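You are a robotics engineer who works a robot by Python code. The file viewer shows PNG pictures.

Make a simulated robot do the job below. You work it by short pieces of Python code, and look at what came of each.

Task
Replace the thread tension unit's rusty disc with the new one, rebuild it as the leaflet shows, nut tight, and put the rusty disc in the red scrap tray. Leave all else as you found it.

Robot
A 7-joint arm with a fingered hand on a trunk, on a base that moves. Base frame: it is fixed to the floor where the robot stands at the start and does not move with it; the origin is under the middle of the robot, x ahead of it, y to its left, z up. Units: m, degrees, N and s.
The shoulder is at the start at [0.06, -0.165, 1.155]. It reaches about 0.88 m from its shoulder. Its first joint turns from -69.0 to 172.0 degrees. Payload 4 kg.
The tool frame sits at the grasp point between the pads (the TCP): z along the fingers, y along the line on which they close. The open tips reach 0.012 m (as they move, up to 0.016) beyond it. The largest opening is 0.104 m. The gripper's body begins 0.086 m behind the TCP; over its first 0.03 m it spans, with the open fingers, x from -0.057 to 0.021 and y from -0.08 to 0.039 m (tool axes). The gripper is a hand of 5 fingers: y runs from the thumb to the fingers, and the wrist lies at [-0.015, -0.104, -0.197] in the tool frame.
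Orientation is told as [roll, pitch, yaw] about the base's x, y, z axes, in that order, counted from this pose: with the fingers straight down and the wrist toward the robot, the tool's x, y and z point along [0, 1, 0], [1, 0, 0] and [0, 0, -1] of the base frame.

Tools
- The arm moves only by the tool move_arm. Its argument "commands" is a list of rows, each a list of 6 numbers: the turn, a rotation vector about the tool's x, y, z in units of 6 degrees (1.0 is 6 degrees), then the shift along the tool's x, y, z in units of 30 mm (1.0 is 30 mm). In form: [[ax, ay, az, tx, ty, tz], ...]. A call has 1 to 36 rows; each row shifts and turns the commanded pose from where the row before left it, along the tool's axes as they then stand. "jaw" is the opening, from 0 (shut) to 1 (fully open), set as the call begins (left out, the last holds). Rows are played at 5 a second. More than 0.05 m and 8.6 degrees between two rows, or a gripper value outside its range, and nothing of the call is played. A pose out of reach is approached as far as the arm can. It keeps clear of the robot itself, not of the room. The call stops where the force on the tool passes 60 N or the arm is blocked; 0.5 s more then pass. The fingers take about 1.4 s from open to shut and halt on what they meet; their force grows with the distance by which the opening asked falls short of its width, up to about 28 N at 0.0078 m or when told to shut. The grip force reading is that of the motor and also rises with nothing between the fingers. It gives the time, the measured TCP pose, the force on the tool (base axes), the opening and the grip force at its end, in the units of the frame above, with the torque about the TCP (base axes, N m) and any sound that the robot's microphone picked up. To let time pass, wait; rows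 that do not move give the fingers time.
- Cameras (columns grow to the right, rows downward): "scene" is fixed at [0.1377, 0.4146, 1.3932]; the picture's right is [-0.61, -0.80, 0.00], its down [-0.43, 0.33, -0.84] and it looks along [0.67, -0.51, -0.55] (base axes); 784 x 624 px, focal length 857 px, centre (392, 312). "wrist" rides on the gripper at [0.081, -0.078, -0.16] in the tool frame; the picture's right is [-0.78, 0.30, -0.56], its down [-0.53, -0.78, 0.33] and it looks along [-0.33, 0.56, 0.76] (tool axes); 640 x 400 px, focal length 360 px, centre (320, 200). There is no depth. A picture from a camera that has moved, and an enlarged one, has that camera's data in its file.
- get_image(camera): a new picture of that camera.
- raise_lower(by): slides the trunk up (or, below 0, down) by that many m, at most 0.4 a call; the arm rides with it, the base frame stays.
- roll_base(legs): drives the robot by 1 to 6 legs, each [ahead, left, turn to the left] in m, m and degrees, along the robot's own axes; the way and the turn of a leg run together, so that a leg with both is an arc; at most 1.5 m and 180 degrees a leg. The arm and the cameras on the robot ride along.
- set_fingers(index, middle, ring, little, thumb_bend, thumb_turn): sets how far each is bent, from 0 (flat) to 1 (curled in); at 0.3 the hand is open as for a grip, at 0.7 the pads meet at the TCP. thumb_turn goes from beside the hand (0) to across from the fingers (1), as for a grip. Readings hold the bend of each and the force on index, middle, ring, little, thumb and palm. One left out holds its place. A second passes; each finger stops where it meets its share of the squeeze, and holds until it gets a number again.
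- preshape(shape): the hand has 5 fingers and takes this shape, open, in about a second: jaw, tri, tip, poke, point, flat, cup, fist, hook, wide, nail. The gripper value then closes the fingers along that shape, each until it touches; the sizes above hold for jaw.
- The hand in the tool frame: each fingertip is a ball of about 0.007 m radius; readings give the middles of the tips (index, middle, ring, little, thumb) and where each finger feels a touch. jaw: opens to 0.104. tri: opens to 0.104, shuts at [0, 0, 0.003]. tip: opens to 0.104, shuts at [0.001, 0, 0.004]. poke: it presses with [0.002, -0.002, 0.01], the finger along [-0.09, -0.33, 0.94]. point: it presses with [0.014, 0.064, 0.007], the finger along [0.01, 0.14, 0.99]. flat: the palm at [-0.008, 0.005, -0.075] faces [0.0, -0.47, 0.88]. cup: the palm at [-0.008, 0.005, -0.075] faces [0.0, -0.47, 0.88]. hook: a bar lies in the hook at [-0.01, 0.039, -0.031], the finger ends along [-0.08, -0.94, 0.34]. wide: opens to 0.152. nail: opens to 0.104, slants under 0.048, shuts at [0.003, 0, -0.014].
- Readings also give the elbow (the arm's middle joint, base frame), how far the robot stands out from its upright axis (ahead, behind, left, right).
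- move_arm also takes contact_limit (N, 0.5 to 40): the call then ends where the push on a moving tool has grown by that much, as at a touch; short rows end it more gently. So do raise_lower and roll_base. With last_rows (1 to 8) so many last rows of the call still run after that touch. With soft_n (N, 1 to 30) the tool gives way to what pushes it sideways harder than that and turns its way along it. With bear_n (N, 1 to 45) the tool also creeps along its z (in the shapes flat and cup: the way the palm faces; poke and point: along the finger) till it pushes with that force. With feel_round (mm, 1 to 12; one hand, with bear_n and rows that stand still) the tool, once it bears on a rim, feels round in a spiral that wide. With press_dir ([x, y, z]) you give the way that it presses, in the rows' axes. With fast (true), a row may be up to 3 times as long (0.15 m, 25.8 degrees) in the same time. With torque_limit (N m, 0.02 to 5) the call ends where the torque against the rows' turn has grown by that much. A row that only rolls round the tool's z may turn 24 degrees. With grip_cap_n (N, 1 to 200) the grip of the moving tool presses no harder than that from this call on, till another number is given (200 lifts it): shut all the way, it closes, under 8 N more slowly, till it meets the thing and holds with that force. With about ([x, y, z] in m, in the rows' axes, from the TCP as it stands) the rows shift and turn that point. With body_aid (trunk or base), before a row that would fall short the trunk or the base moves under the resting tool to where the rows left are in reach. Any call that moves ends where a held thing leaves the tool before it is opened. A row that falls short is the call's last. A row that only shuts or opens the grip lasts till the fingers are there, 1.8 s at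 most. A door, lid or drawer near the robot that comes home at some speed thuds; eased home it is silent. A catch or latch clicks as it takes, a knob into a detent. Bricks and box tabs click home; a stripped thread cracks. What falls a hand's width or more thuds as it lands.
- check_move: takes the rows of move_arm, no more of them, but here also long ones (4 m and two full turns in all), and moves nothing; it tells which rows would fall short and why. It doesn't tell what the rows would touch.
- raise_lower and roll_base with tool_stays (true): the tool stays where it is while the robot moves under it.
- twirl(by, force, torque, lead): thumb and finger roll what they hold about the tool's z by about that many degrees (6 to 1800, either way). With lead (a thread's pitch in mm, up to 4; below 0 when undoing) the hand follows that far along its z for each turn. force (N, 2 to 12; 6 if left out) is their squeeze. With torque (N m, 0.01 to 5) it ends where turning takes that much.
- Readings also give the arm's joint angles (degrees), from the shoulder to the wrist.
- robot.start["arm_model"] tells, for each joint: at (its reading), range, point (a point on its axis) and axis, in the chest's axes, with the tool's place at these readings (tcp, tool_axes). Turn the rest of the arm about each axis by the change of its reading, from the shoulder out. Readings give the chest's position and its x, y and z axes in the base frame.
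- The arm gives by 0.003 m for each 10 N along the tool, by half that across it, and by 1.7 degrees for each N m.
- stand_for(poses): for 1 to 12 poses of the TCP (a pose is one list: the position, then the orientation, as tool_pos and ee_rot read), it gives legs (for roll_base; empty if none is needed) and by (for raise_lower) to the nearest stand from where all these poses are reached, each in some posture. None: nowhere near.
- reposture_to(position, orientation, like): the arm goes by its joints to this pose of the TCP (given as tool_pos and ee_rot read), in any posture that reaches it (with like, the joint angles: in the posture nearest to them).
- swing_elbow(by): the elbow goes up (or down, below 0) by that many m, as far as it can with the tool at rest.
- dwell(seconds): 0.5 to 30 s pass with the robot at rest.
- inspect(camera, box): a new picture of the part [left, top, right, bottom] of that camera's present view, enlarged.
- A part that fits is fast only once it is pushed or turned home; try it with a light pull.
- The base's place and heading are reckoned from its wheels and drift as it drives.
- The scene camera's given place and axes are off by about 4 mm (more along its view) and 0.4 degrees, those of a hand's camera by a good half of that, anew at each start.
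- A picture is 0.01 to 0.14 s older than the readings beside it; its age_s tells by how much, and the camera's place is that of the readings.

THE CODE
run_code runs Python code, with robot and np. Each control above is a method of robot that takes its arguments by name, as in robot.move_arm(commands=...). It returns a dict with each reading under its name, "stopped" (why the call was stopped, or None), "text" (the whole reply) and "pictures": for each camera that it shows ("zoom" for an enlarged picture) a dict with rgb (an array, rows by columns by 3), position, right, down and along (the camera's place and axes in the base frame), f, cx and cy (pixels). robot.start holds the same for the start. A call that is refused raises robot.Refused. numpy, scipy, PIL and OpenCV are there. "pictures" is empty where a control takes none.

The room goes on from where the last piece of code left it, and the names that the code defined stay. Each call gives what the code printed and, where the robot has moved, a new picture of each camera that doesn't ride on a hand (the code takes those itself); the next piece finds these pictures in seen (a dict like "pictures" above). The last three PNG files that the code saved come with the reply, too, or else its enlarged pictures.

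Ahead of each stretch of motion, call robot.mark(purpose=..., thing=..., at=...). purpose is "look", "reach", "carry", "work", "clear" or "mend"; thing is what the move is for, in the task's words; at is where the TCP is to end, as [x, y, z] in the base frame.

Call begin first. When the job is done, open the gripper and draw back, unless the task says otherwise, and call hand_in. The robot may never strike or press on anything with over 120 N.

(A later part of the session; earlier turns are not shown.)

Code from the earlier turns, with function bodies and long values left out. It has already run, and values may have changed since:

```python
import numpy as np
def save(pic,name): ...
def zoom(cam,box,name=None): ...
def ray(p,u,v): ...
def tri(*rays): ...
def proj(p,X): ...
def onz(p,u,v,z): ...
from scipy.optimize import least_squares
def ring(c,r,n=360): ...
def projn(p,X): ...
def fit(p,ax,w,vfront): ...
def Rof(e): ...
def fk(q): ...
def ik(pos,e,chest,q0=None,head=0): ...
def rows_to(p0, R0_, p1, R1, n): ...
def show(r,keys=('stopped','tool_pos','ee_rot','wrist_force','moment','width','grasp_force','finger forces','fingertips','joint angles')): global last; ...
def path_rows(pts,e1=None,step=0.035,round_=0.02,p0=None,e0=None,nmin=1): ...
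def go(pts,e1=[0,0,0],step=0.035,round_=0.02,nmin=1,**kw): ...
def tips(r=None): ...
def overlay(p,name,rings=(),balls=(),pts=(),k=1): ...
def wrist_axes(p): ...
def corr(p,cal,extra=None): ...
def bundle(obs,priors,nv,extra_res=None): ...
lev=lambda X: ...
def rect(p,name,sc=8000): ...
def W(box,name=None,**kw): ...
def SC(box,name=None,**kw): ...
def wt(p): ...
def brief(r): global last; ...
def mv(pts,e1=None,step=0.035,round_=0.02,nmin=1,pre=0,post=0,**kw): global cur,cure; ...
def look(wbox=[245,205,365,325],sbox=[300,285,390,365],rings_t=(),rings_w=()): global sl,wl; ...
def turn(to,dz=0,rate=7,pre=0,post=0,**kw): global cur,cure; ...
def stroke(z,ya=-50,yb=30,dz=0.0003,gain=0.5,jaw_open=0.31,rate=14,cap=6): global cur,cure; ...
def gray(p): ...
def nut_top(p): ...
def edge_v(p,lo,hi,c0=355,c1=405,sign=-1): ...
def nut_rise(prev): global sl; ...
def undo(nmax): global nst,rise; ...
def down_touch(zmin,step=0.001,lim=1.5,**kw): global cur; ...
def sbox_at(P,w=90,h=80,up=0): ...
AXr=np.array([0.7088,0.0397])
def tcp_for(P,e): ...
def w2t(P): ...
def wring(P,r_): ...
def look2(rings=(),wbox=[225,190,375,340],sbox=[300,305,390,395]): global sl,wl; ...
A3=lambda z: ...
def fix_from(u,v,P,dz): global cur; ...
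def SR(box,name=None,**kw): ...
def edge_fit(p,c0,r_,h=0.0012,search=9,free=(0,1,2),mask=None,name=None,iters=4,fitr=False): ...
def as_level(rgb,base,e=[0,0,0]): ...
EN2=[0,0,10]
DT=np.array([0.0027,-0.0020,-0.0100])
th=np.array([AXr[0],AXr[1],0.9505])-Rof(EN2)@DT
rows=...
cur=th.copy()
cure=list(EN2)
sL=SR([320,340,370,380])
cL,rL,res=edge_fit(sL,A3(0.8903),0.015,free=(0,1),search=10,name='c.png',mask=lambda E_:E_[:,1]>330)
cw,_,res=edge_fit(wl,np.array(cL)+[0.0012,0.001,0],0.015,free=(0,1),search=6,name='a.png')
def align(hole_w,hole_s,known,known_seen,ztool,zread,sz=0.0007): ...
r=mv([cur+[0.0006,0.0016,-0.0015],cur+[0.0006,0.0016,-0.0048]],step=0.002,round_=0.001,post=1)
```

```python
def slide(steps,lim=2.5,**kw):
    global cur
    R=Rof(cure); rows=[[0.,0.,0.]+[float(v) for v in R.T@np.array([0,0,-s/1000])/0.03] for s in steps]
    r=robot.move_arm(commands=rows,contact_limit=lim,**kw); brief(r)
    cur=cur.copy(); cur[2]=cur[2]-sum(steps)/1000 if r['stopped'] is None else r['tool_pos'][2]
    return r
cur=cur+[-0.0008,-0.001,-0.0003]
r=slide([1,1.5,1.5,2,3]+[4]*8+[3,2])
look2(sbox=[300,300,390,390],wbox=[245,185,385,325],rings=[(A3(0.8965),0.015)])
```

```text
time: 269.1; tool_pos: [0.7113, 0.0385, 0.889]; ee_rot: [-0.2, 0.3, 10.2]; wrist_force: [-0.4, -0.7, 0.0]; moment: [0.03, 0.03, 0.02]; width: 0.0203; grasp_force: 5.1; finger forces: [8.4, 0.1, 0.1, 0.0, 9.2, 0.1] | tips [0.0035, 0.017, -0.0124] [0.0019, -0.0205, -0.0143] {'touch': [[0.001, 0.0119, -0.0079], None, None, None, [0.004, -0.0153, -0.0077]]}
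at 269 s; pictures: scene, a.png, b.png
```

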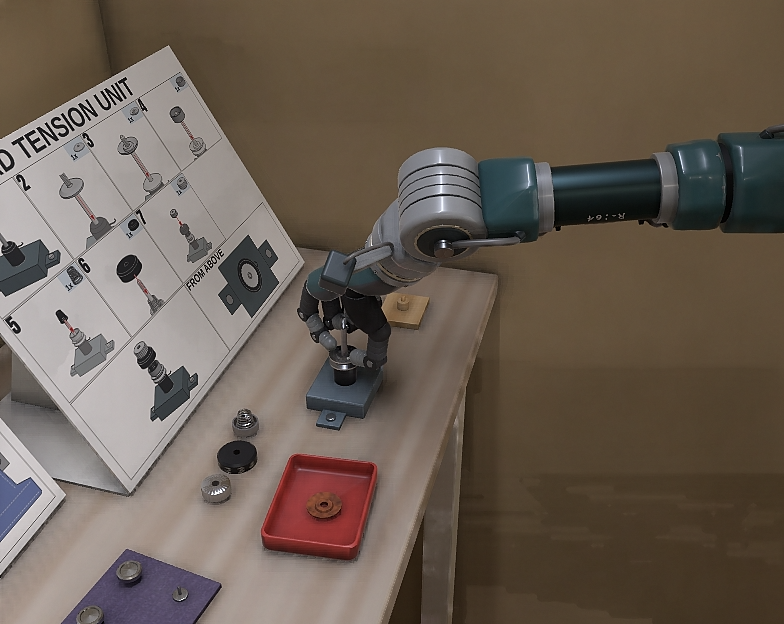

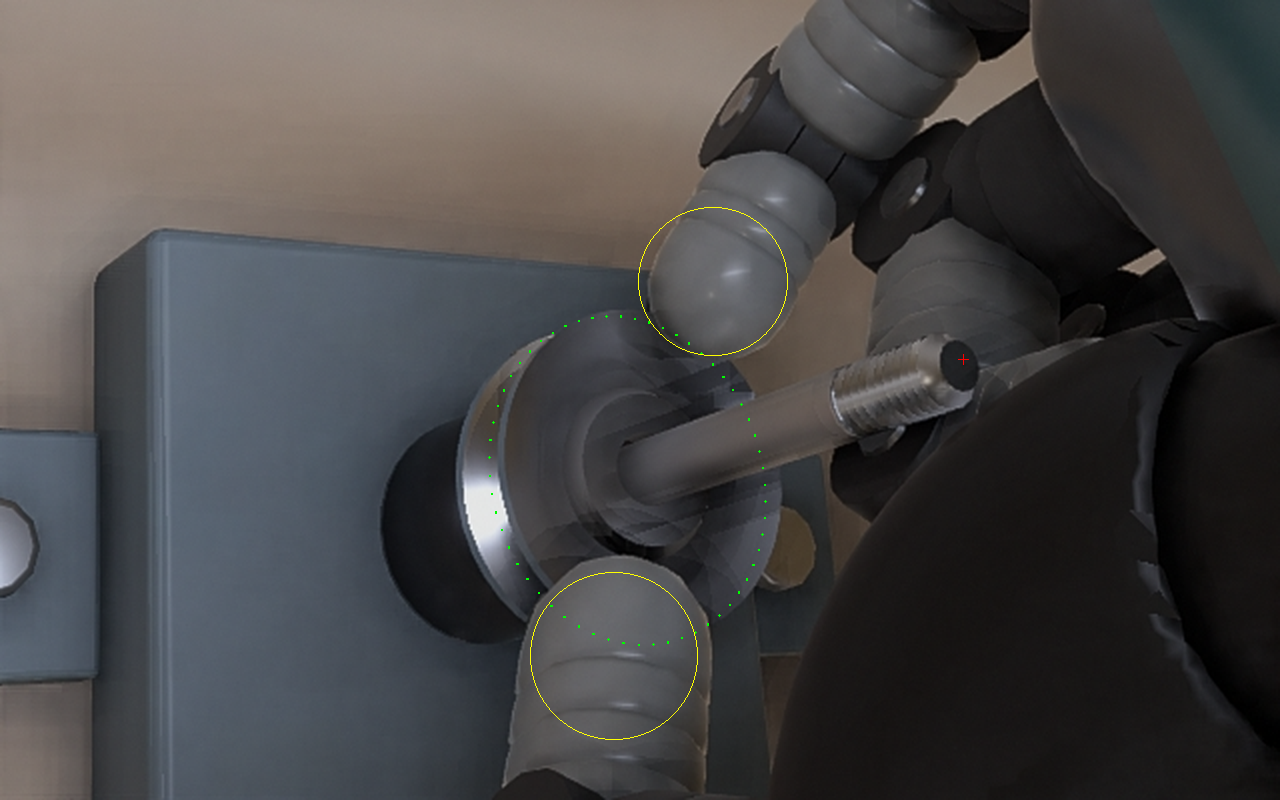

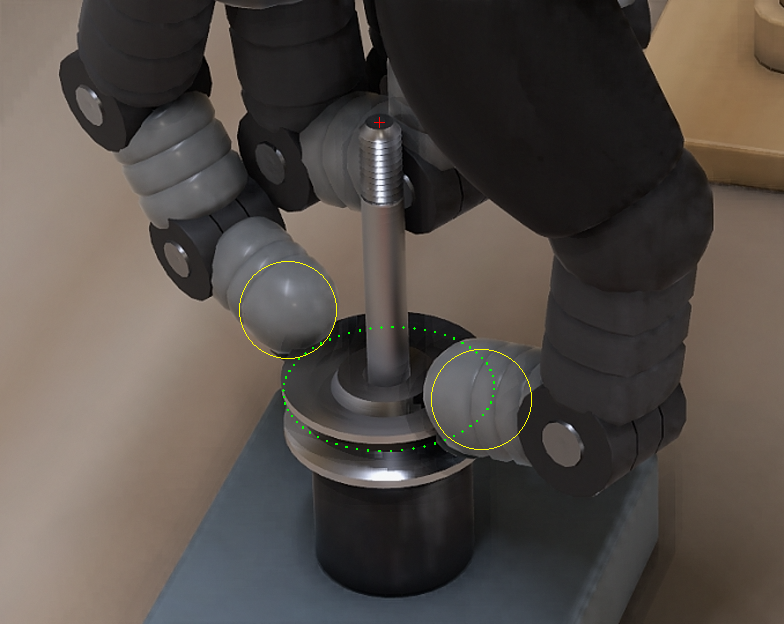

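```python
r=slide([1,0.8],lim=2.5)
robot.mark(purpose='clear',thing='new disc',at=[0.711,0.036,0.96])
p1=cur+Rof(cure)@np.array([-0.002,0,0])
rows=[[0.]*6]*3+path_rows([p1],cure,0.004,p0=cur,e0=cure)+path_rows([[p1[0],p1[1],0.962]],cure,0.02,p0=p1,e0=cure)
r=robot.move_arm(commands=rows,jaw=0.42,contact_limit=None) if False else robot.move_arm(commands=rows,jaw=0.42); brief(r); cur=np.array([p1[0],p1[1],0.962])
look2(sbox=[305,305,385,385],wbox=[215,195,365,345],rings=[(A3(0.8964),0.015)])
sc=SR([205,395,285,475],'c.png')
```

```text
time: 269.8; tool_pos: [0.7118, 0.039, 0.8878]; ee_rot: [-0.2, 0.3, 10.2]; wrist_force: [-0.4, 0.0, 1.8]; moment: [-0.01, -0.07, 0.0]; width: 0.0201; grasp_force: 4.2; finger forces: [9.0, 0.1, 0.0, 0.1, 9.0, 0.0] | tips [0.0035, 0.017, -0.0124] [0.0016, -0.0193, -0.0151] {'touch': [[0.0009, 0.0109, -0.0089], None, None, None, [0.0022, -0.0142, -0.0082]]}
time: 274.0; tool_pos: [0.7127, 0.0358, 0.9584]; ee_rot: [-0.2, 0.3, 10.2]; wrist_force: [-0.3, 0.8, -0.2]; moment: [-0.02, 0.0, 0.02]; width: 0.0439; grasp_force: 0.1; finger forces: [0.1, 0.1, 0.1, 0.0, 0.0, 0.0] | tips [0.0008, 0.029, -0.0137] [0.0006, -0.03, -0.015] {}
at 274 s; pictures: scene, a.png, b.png, c.png
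```

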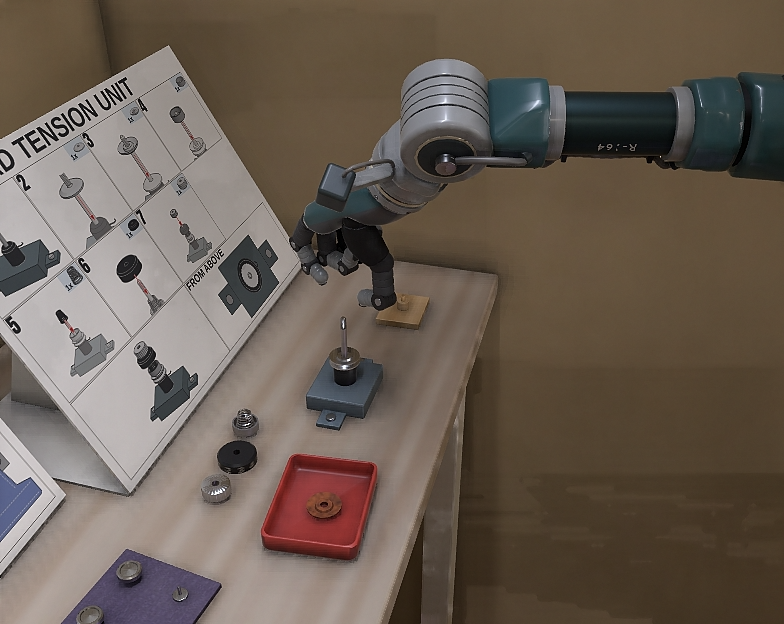

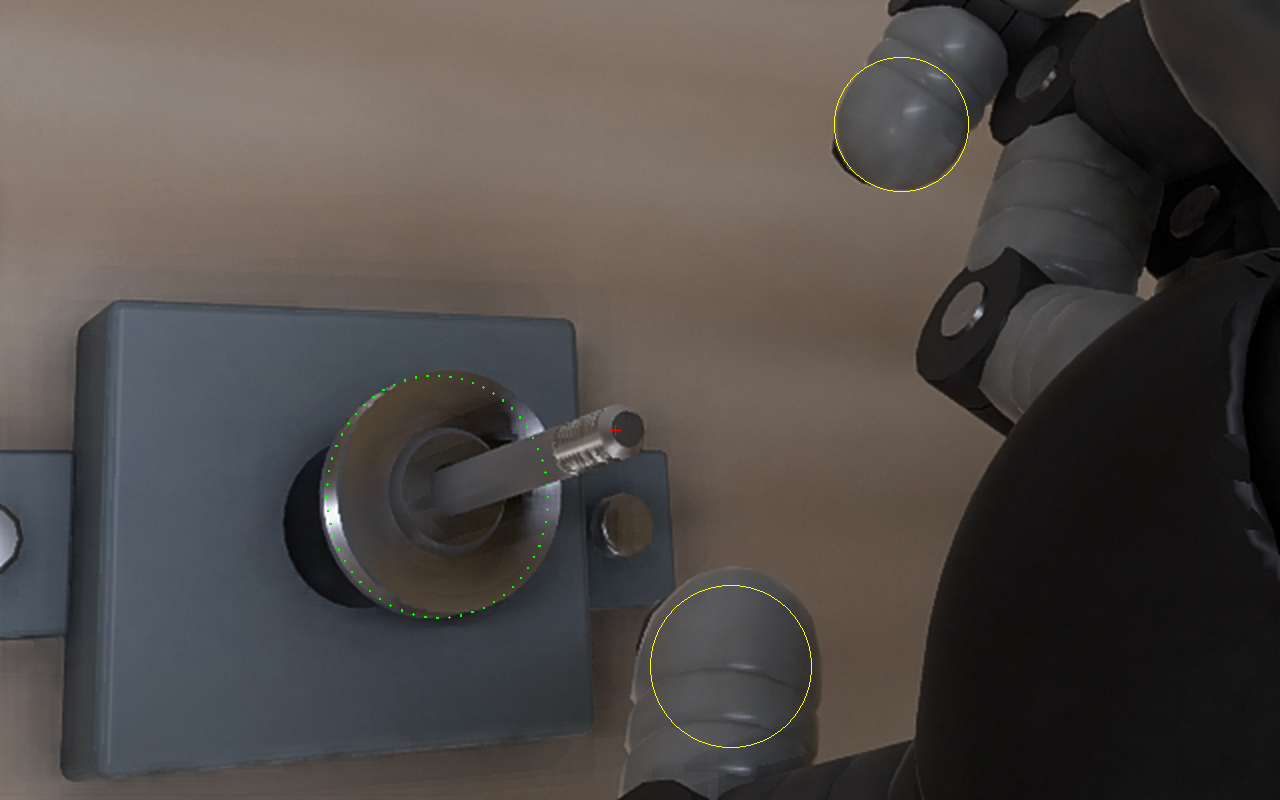

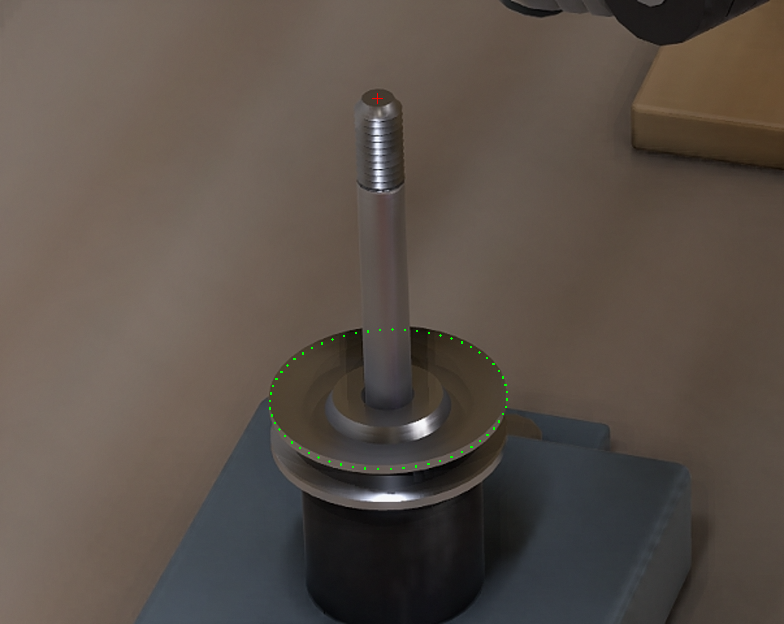

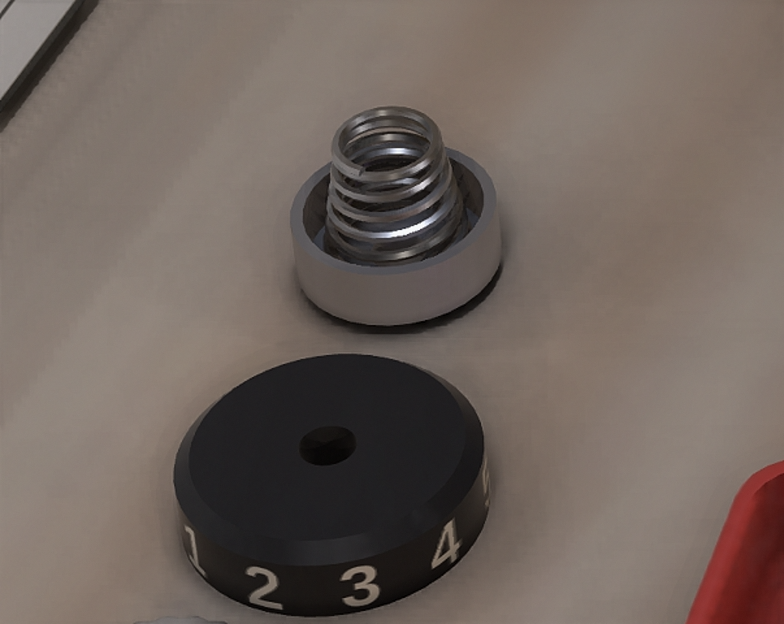

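```python
CU=onz(sc,394,209,0.860); DI=onz(sc,328,445,0.8607); print(CU,DI)
E=[12,0,20]; tc=tcp_for([CU[0],CU[1],0.858],E)
robot.mark(purpose='reach',thing='spring cup',at=[float(v) for v in tc])
r=robot.preshape(shape='tip'); brief(r)
cur=np.array([0.7122,0.0362,0.9595]); cure=[0,0,10]
rows=path_rows([[0.715,0.07,0.968],[tc[0],tc[1],0.96],[tc[0],tc[1],0.885]],E,0.035,0.03,p0=cur,e0=cure)+path_rows([[tc[0],tc[1],0.866]],E,0.008,p0=[tc[0],tc[1],0.885],e0=E)
r=robot.move_arm(commands=rows,jaw=0.36); brief(r); cur=np.array([tc[0],tc[1],0.866]); cure=list(E)
look2(sbox=sbox_at(cur),rings=[(CU,0.01245)])
```

```text
[0.7201 0.1482 0.86  ] [0.6866 0.1755 0.8607]
time: 274.9; tool_pos: [0.7123, 0.0361, 0.9589]; ee_rot: [-0.2, 0.3, 10.2]; wrist_force: [-0.5, 0.5, -0.6]; moment: [-0.02, 0.01, -0.01]; width: 0.095; grasp_force: 0.1; finger forces: [0.1, 0.0, 0.1, 0.0, 0.0, 0.0] | tips [0.0, 0.055, 0.0026] [0.0012, -0.0579, 0.0023] {}
time: 278.6; tool_pos: [0.7199, 0.1469, 0.8682]; ee_rot: [11.8, 0.1, 19.9]; wrist_force: [0.5, -0.7, 0.8]; moment: [0.03, 0.0, -0.02]; width: 0.039; grasp_force: 0.1; finger forces: [0.1, 0.0, 0.1, 0.0, 0.1, 0.0] | tips [-0.0008, 0.0255, 0.004] [0.0008, -0.0268, 0.0021] {}
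at 279 s; pictures: scene, a.png, b.png
```

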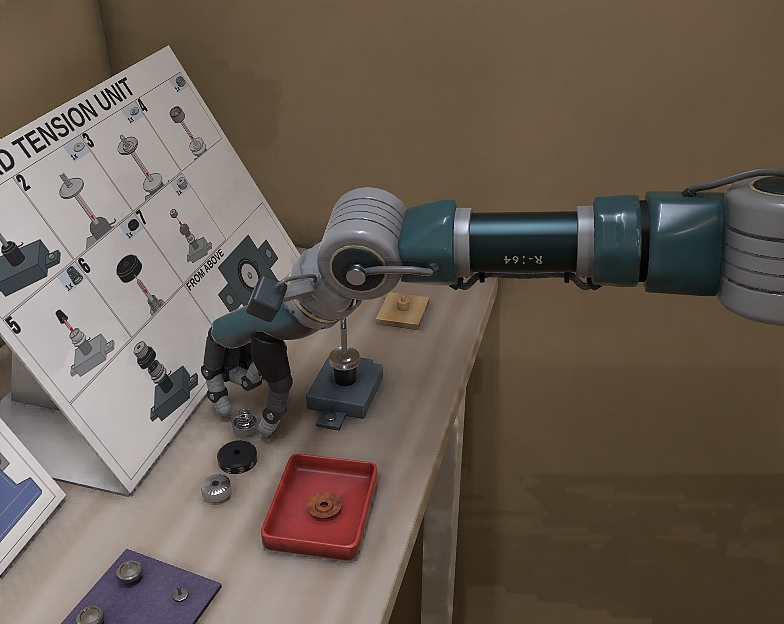

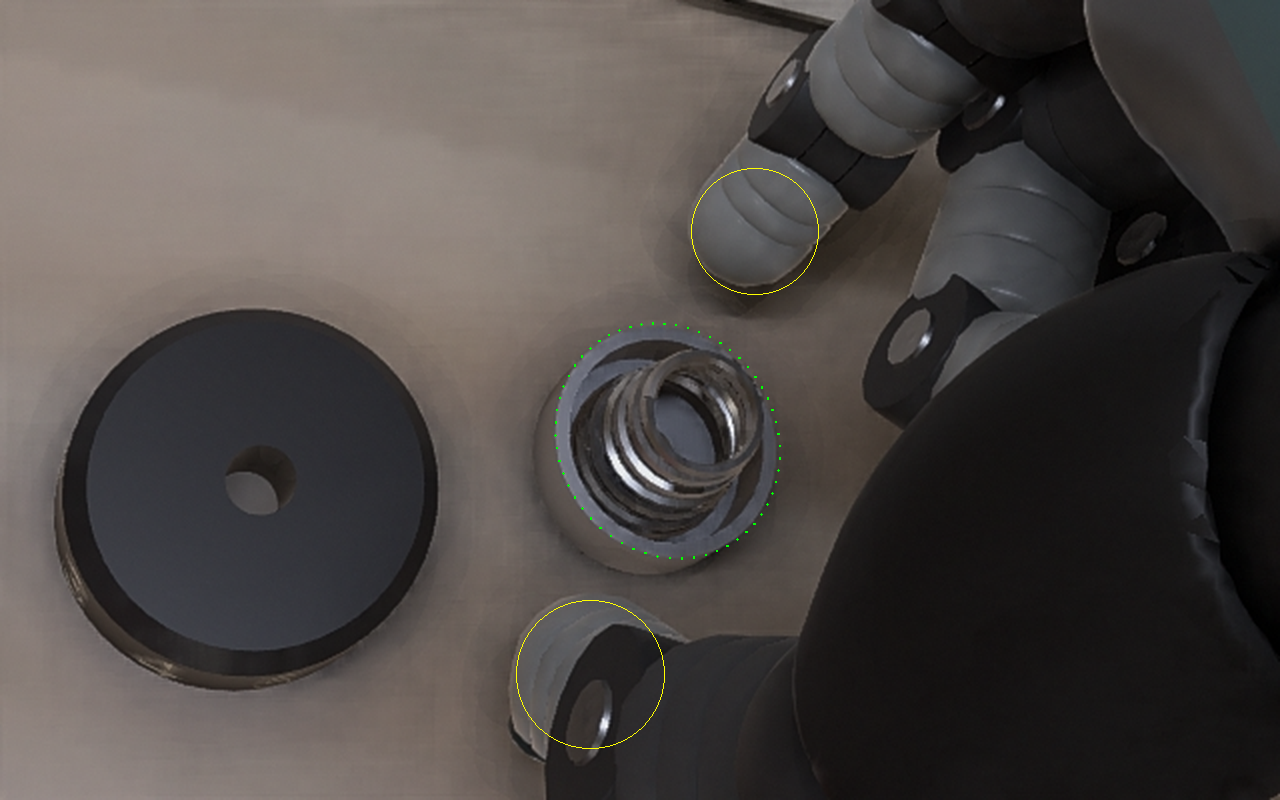

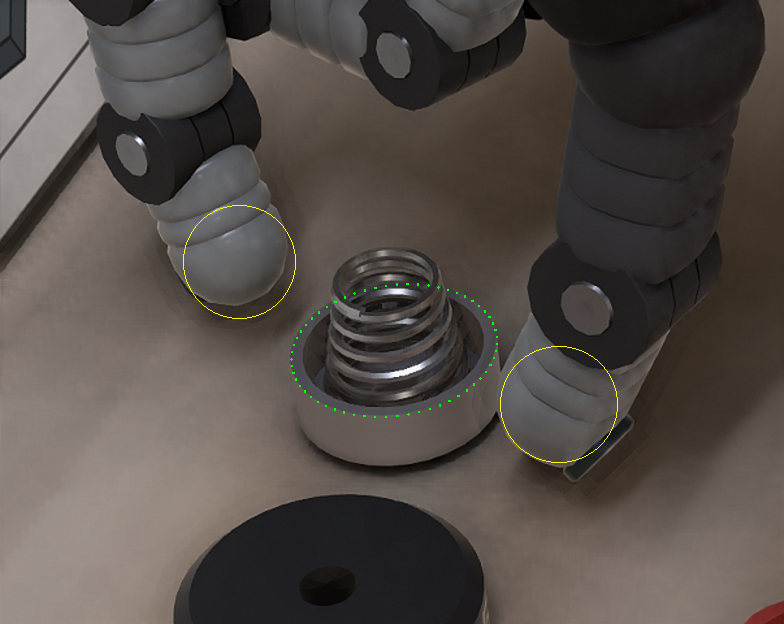

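```python
cur[2]=0.8669
rows=path_rows([[cur[0]-0.0002,cur[1]+0.0002,0.8613]],E,0.004,p0=cur,e0=cure)+[[0.]*6]*4
r=robot.move_arm(commands=rows,jaw=0.17,grip_cap_n=6); brief(r); cur=np.array([cur[0]-0.0002,cur[1]+0.0002,0.8613])
look2(sbox=sbox_at(cur),rings=[(CU,0.01245)])
```

```text
time: 280.2; tool_pos: [0.7217, 0.1469, 0.8629]; ee_rot: [11.8, 0.1, 19.9]; wrist_force: [0.2, -0.1, -0.8]; mean force: [-0.15, 0.34, 0.6]; moment: [-0.01, -0.01, -0.01]; width: 0.0206; grasp_force: 3.6; finger forces: [3.1, 0.0, 0.1, 0.1, 2.9, 0.0] | tips [0.0006, 0.0165, 0.0038] [0.0005, -0.019, 0.0034] {'touch': [[-0.0006, 0.01, 0.0044], None, None, None, [0.0008, -0.0134, 0.0031]]}
at 280 s; pictures: scene, a.png, b.png
```

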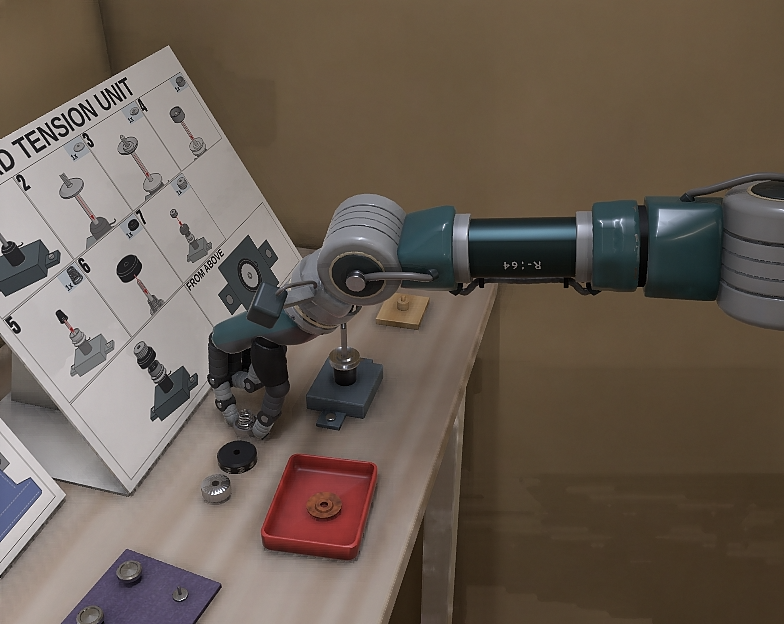

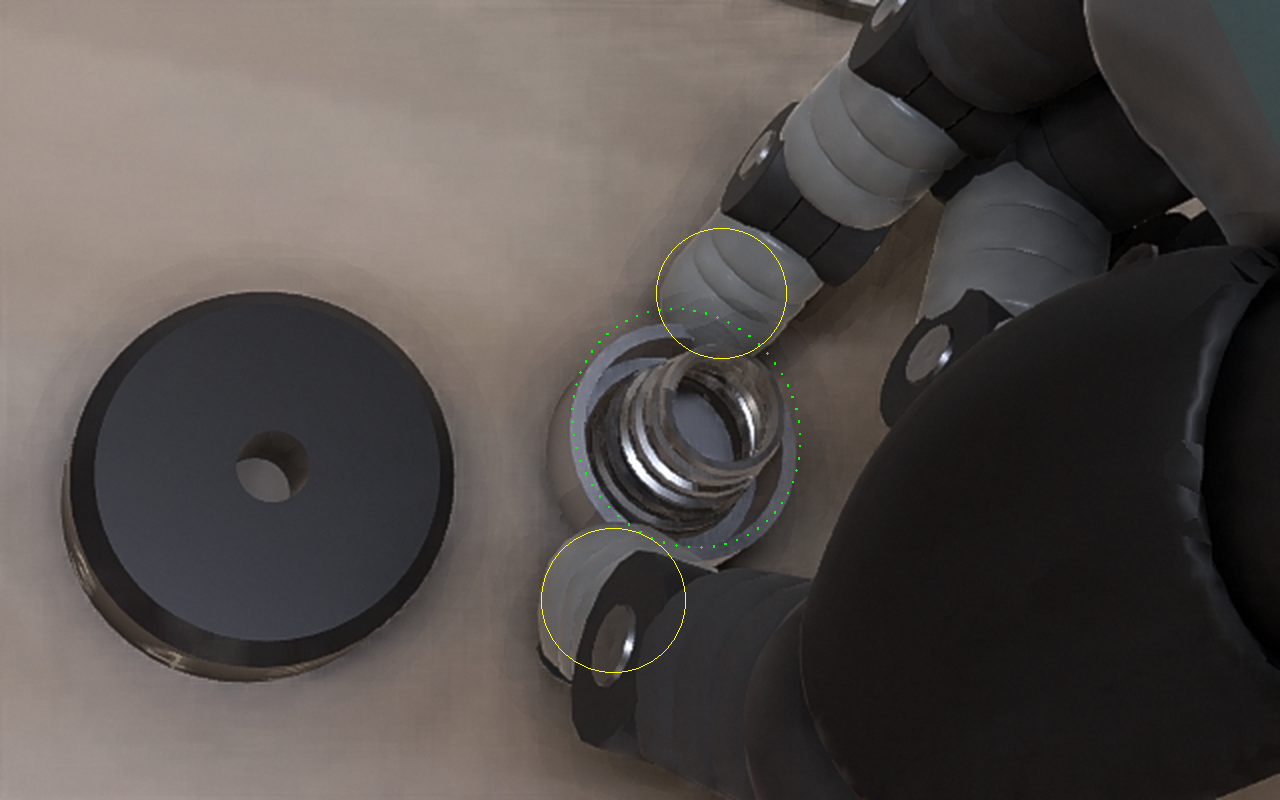

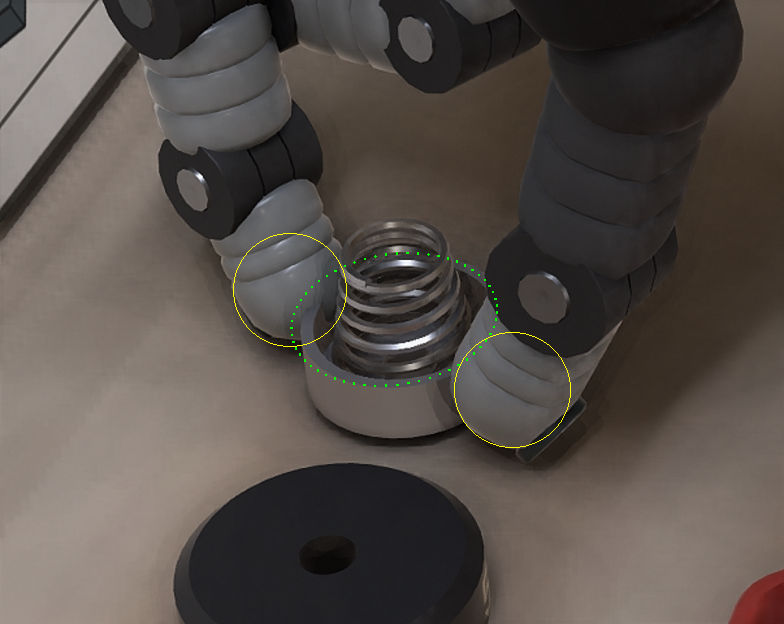

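```python
off=onz(wl,684/2,443/2,0.8604)-cur; print(off)
th=np.array([AXr[0]-off[0],AXr[1]-off[1],0.9565])
robot.mark(purpose='carry',thing='spring cup',at=[float(th[0]),float(th[1]),0.908])
rows=path_rows([[cur[0],cur[1],0.955],[th[0]+0.002,th[1]+0.02,0.972],[th[0],th[1],0.965]],E,0.025,0.03,p0=cur,e0=cure)+path_rows([th],E,0.004,p0=[th[0],th[1],0.965],e0=E)+[[0.]*6]
r=robot.move_arm(commands=rows); brief(r); cur=th.copy()
look2(sbox=[310,275,380,345],wbox=[245,195,365,315],rings=[(cur+off,0.01245),(A3(0.8964),0.015)])
```

```text
[-0.0021 -0.0003 -0.0009]
time: 283.3; tool_pos: [0.711, 0.0403, 0.9561]; ee_rot: [11.8, 0.1, 19.9]; wrist_force: [0.2, 0.3, 0.5]; moment: [0.01, -0.02, 0.03]; width: 0.021; grasp_force: 3.1; finger forces: [2.8, 0.0, 0.1, 0.1, 2.8, 0.0] | tips [0.0006, 0.0165, 0.0038] [0.0005, -0.019, 0.0034] {'touch': [[-0.0016, 0.0108, 0.0049], None, None, None, [0.0009, -0.0128, 0.0025]]}
at 283 s; pictures: scene, a.png, b.png
```

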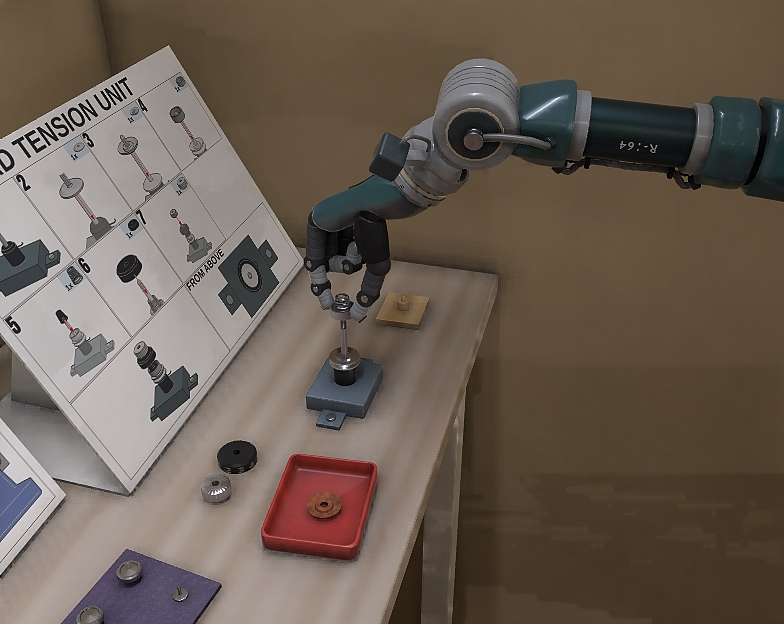

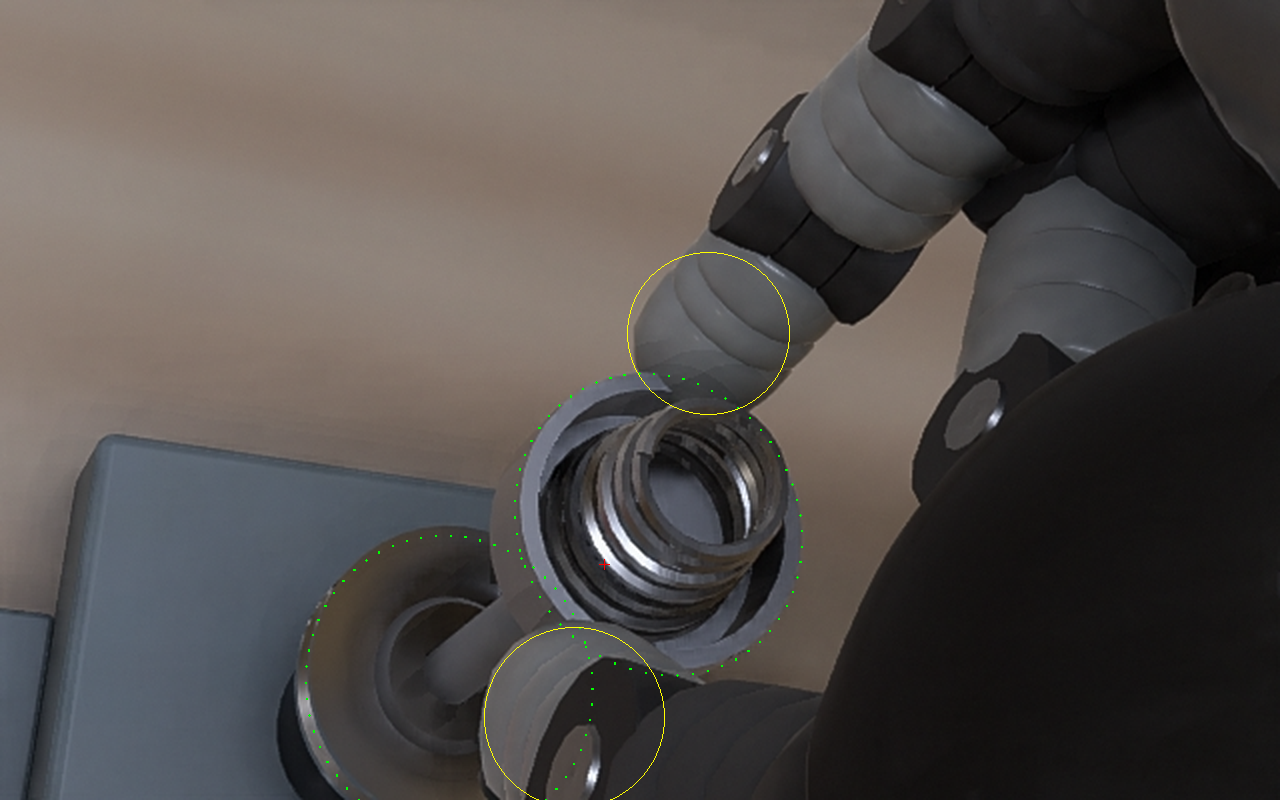

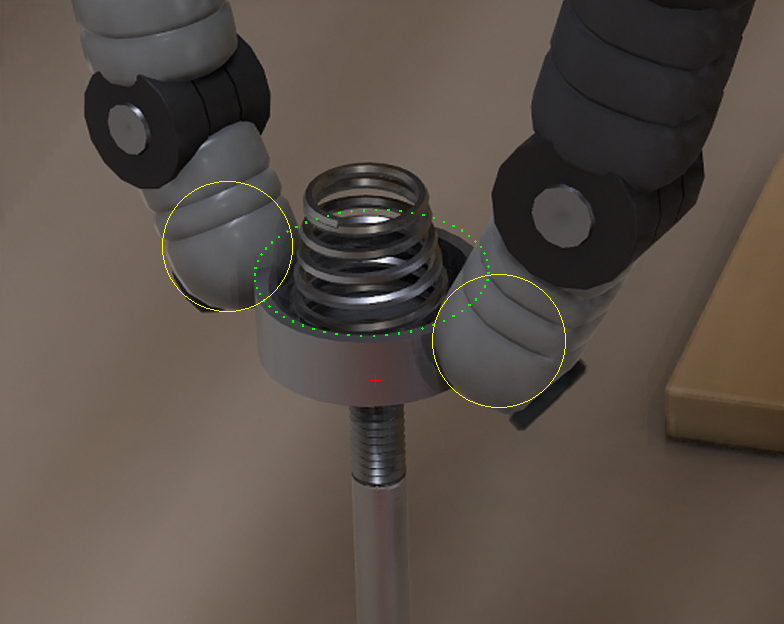

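```python
sL=SR([320,335,370,375])
cL,_,_=edge_fit(sL,A3(0.8966),0.015,free=(0,1),search=10,mask=lambda E_:(abs(E_[:,0]-385)>70)|(E_[:,1]>330),name='c.png'); print('disc',cL)
cw,_,_=edge_fit(wl,np.array(cL)+[0.0005,0.0007,0],0.015,free=(0,1),search=5,name='a.png',mask=lambda E_:(E_[:,0]<238)&(E_[:,1]<310)|((E_[:,0]<190)&(E_[:,1]<398)&False)); print('in wrist',cw)
x=align((661,525),(373,277),cL,cw,0.0009,0.9562)
```

```text
disc [0.7092 0.0396 0.8966]
in wrist [0.7098 0.0401 0.8966]
hand err [-0.1 -0.1 -0.4] hole off axis [-0.21 -0.21] +- [0.46 0.32] hole z 0.9550 res [ 0.3  1.7 -0.1 -0.7  0.9  0.1  0.4 -0.1]
at 283 s; pictures: c.png, a.png
```

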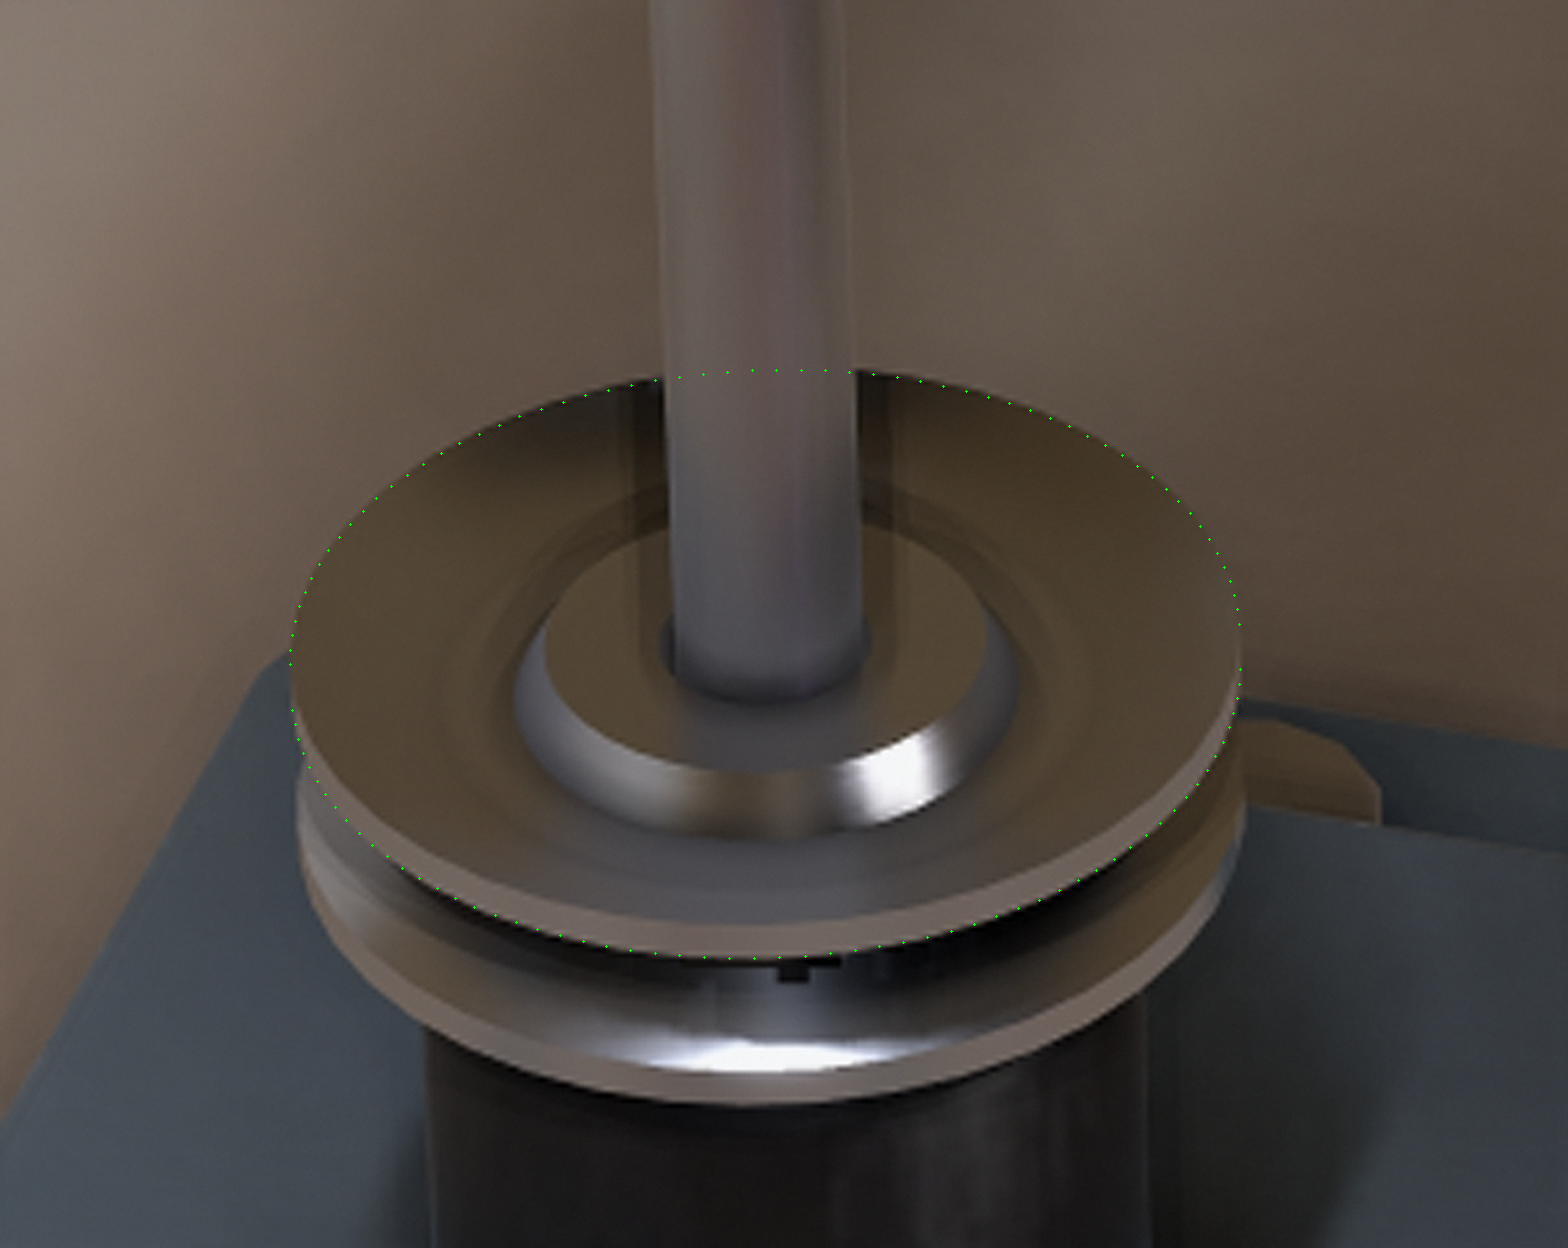

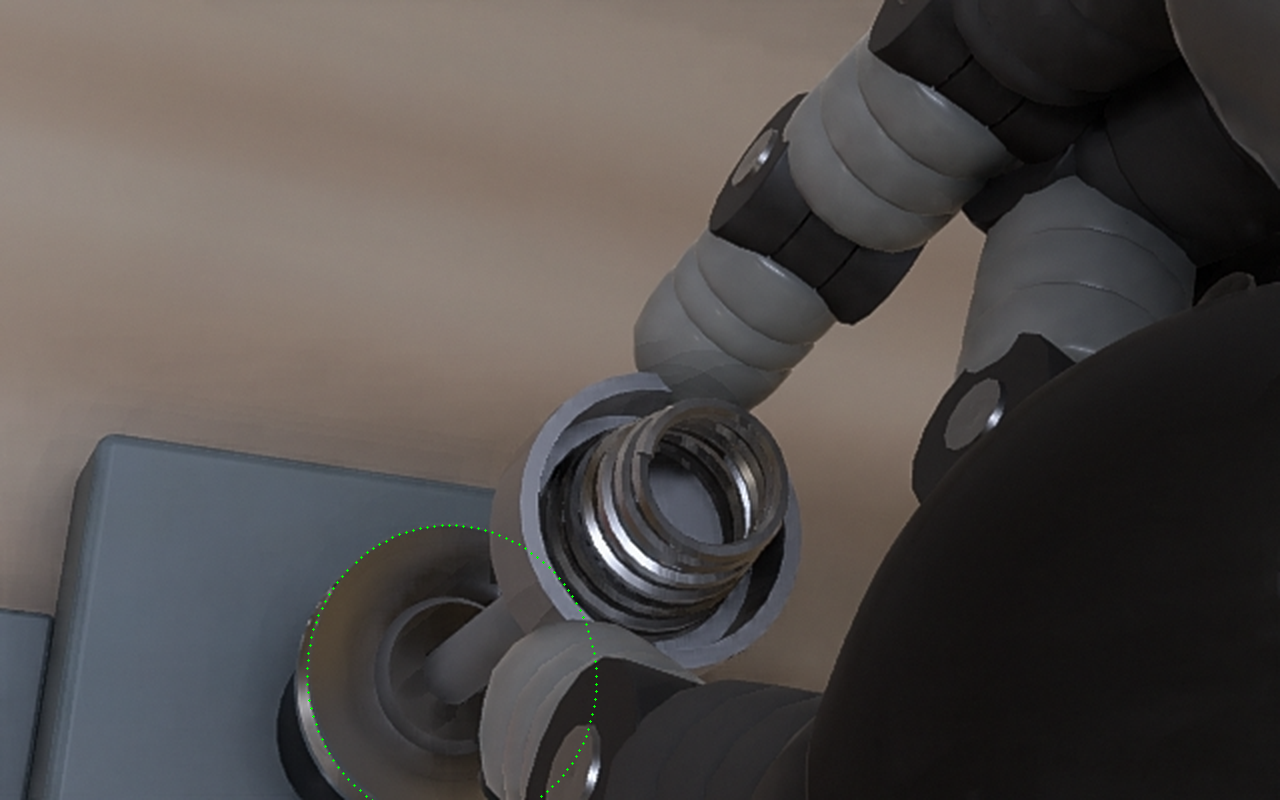

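```python
r=slide([1.5,1.5,1,1,1,1.5,2,2.5,2.5,2.5],lim=2.0)
look2(sbox=[310,285,380,355],wbox=[245,195,365,315])
```

```text
time: 285.6; tool_pos: [0.7101, 0.0398, 0.9409]; ee_rot: [11.8, 0.1, 19.9]; wrist_force: [-0.4, 0.5, -0.2]; moment: [-0.01, -0.01, -0.03]; width: 0.021; grasp_force: 2.9; finger forces: [2.8, 0.1, 0.0, 0.1, 2.8, 0.0] | tips [0.0006, 0.0165, 0.0038] [0.0005, -0.019, 0.0034] {'touch': [[-0.0008, 0.0117, 0.0035], None, None, None, [0.0006, -0.0134, 0.0035]]}
at 286 s; pictures: scene, a.png, b.png
```

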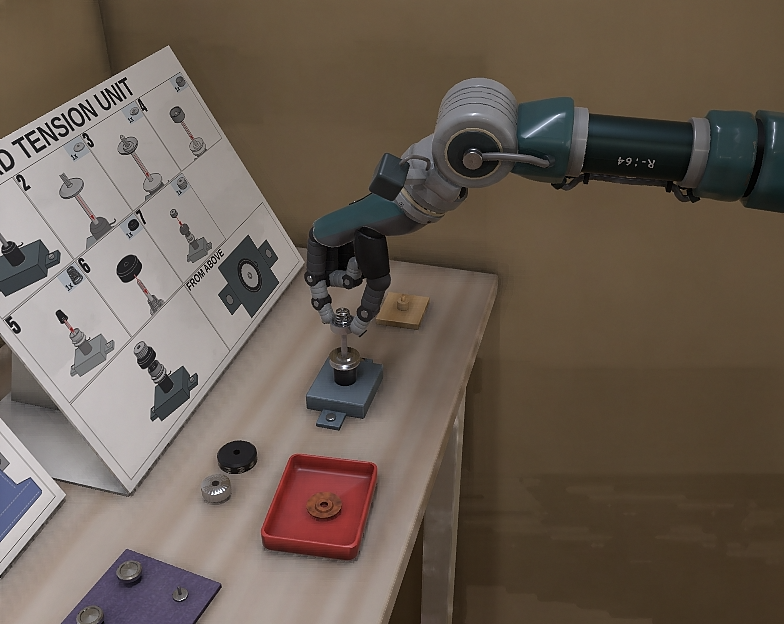

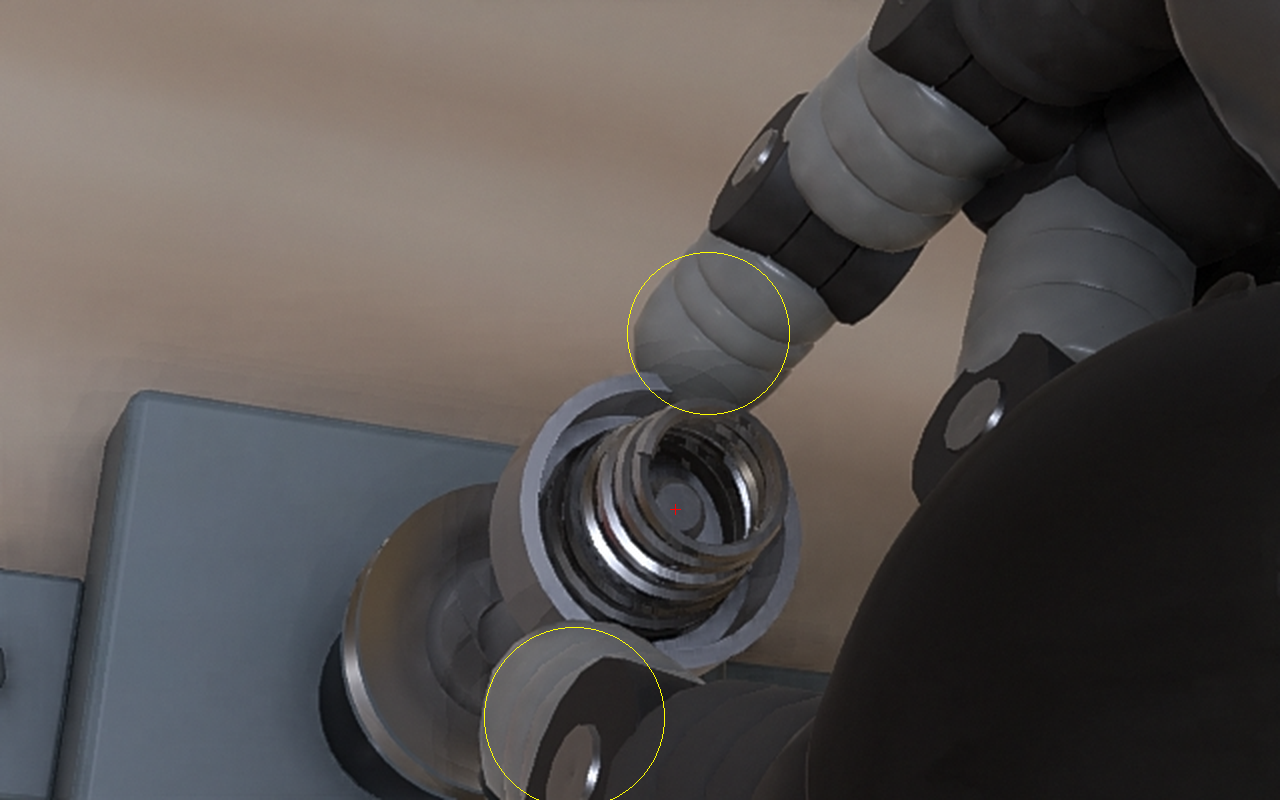

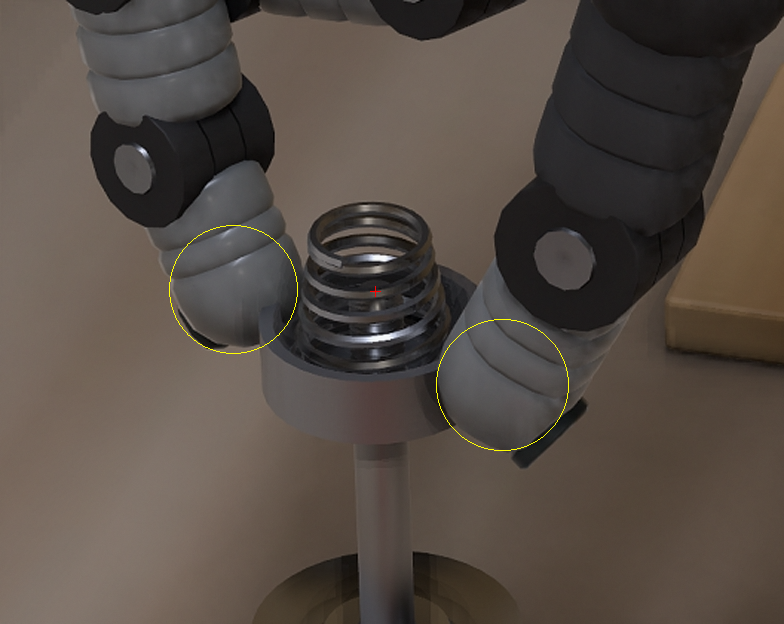

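```python
r=slide([2.5,3,3,4,4,4,4,3,2,1.2,1,1,1],lim=2.0)
look2(sbox=[300,305,390,395],wbox=[245,185,385,325],rings=[(A3(0.9065),0.01245)])
```

```text
stopped: stopped in row 13: the force on the tool changed by as much as was asked; the commanded pose now lies on the row's line, as far along as the tool got; time: 289.0; tool_pos: [0.7112, 0.0402, 0.9085]; ee_rot: [11.8, 0.1, 19.9]; wrist_force: [0.1, -0.2, 0.4]; moment: [-0.02, 0.02, -0.02]; width: 0.0211; grasp_force: 3.0; finger forces: [3.2, 0.0, 0.1, 0.0, 3.1, 0.0] | tips [0.0006, 0.0165, 0.0038] [0.0005, -0.019, 0.0034] {'touch': [[-0.0006, 0.0105, 0.0035], None, None, None, [0.0011, -0.0123, 0.0021]], 'stopped in row 13': "the force on the tool changed by as much as was asked; the commanded pose now lies on the row's line, as far along as the tool got"}
at 289 s; pictures: scene, a.png, b.png
```

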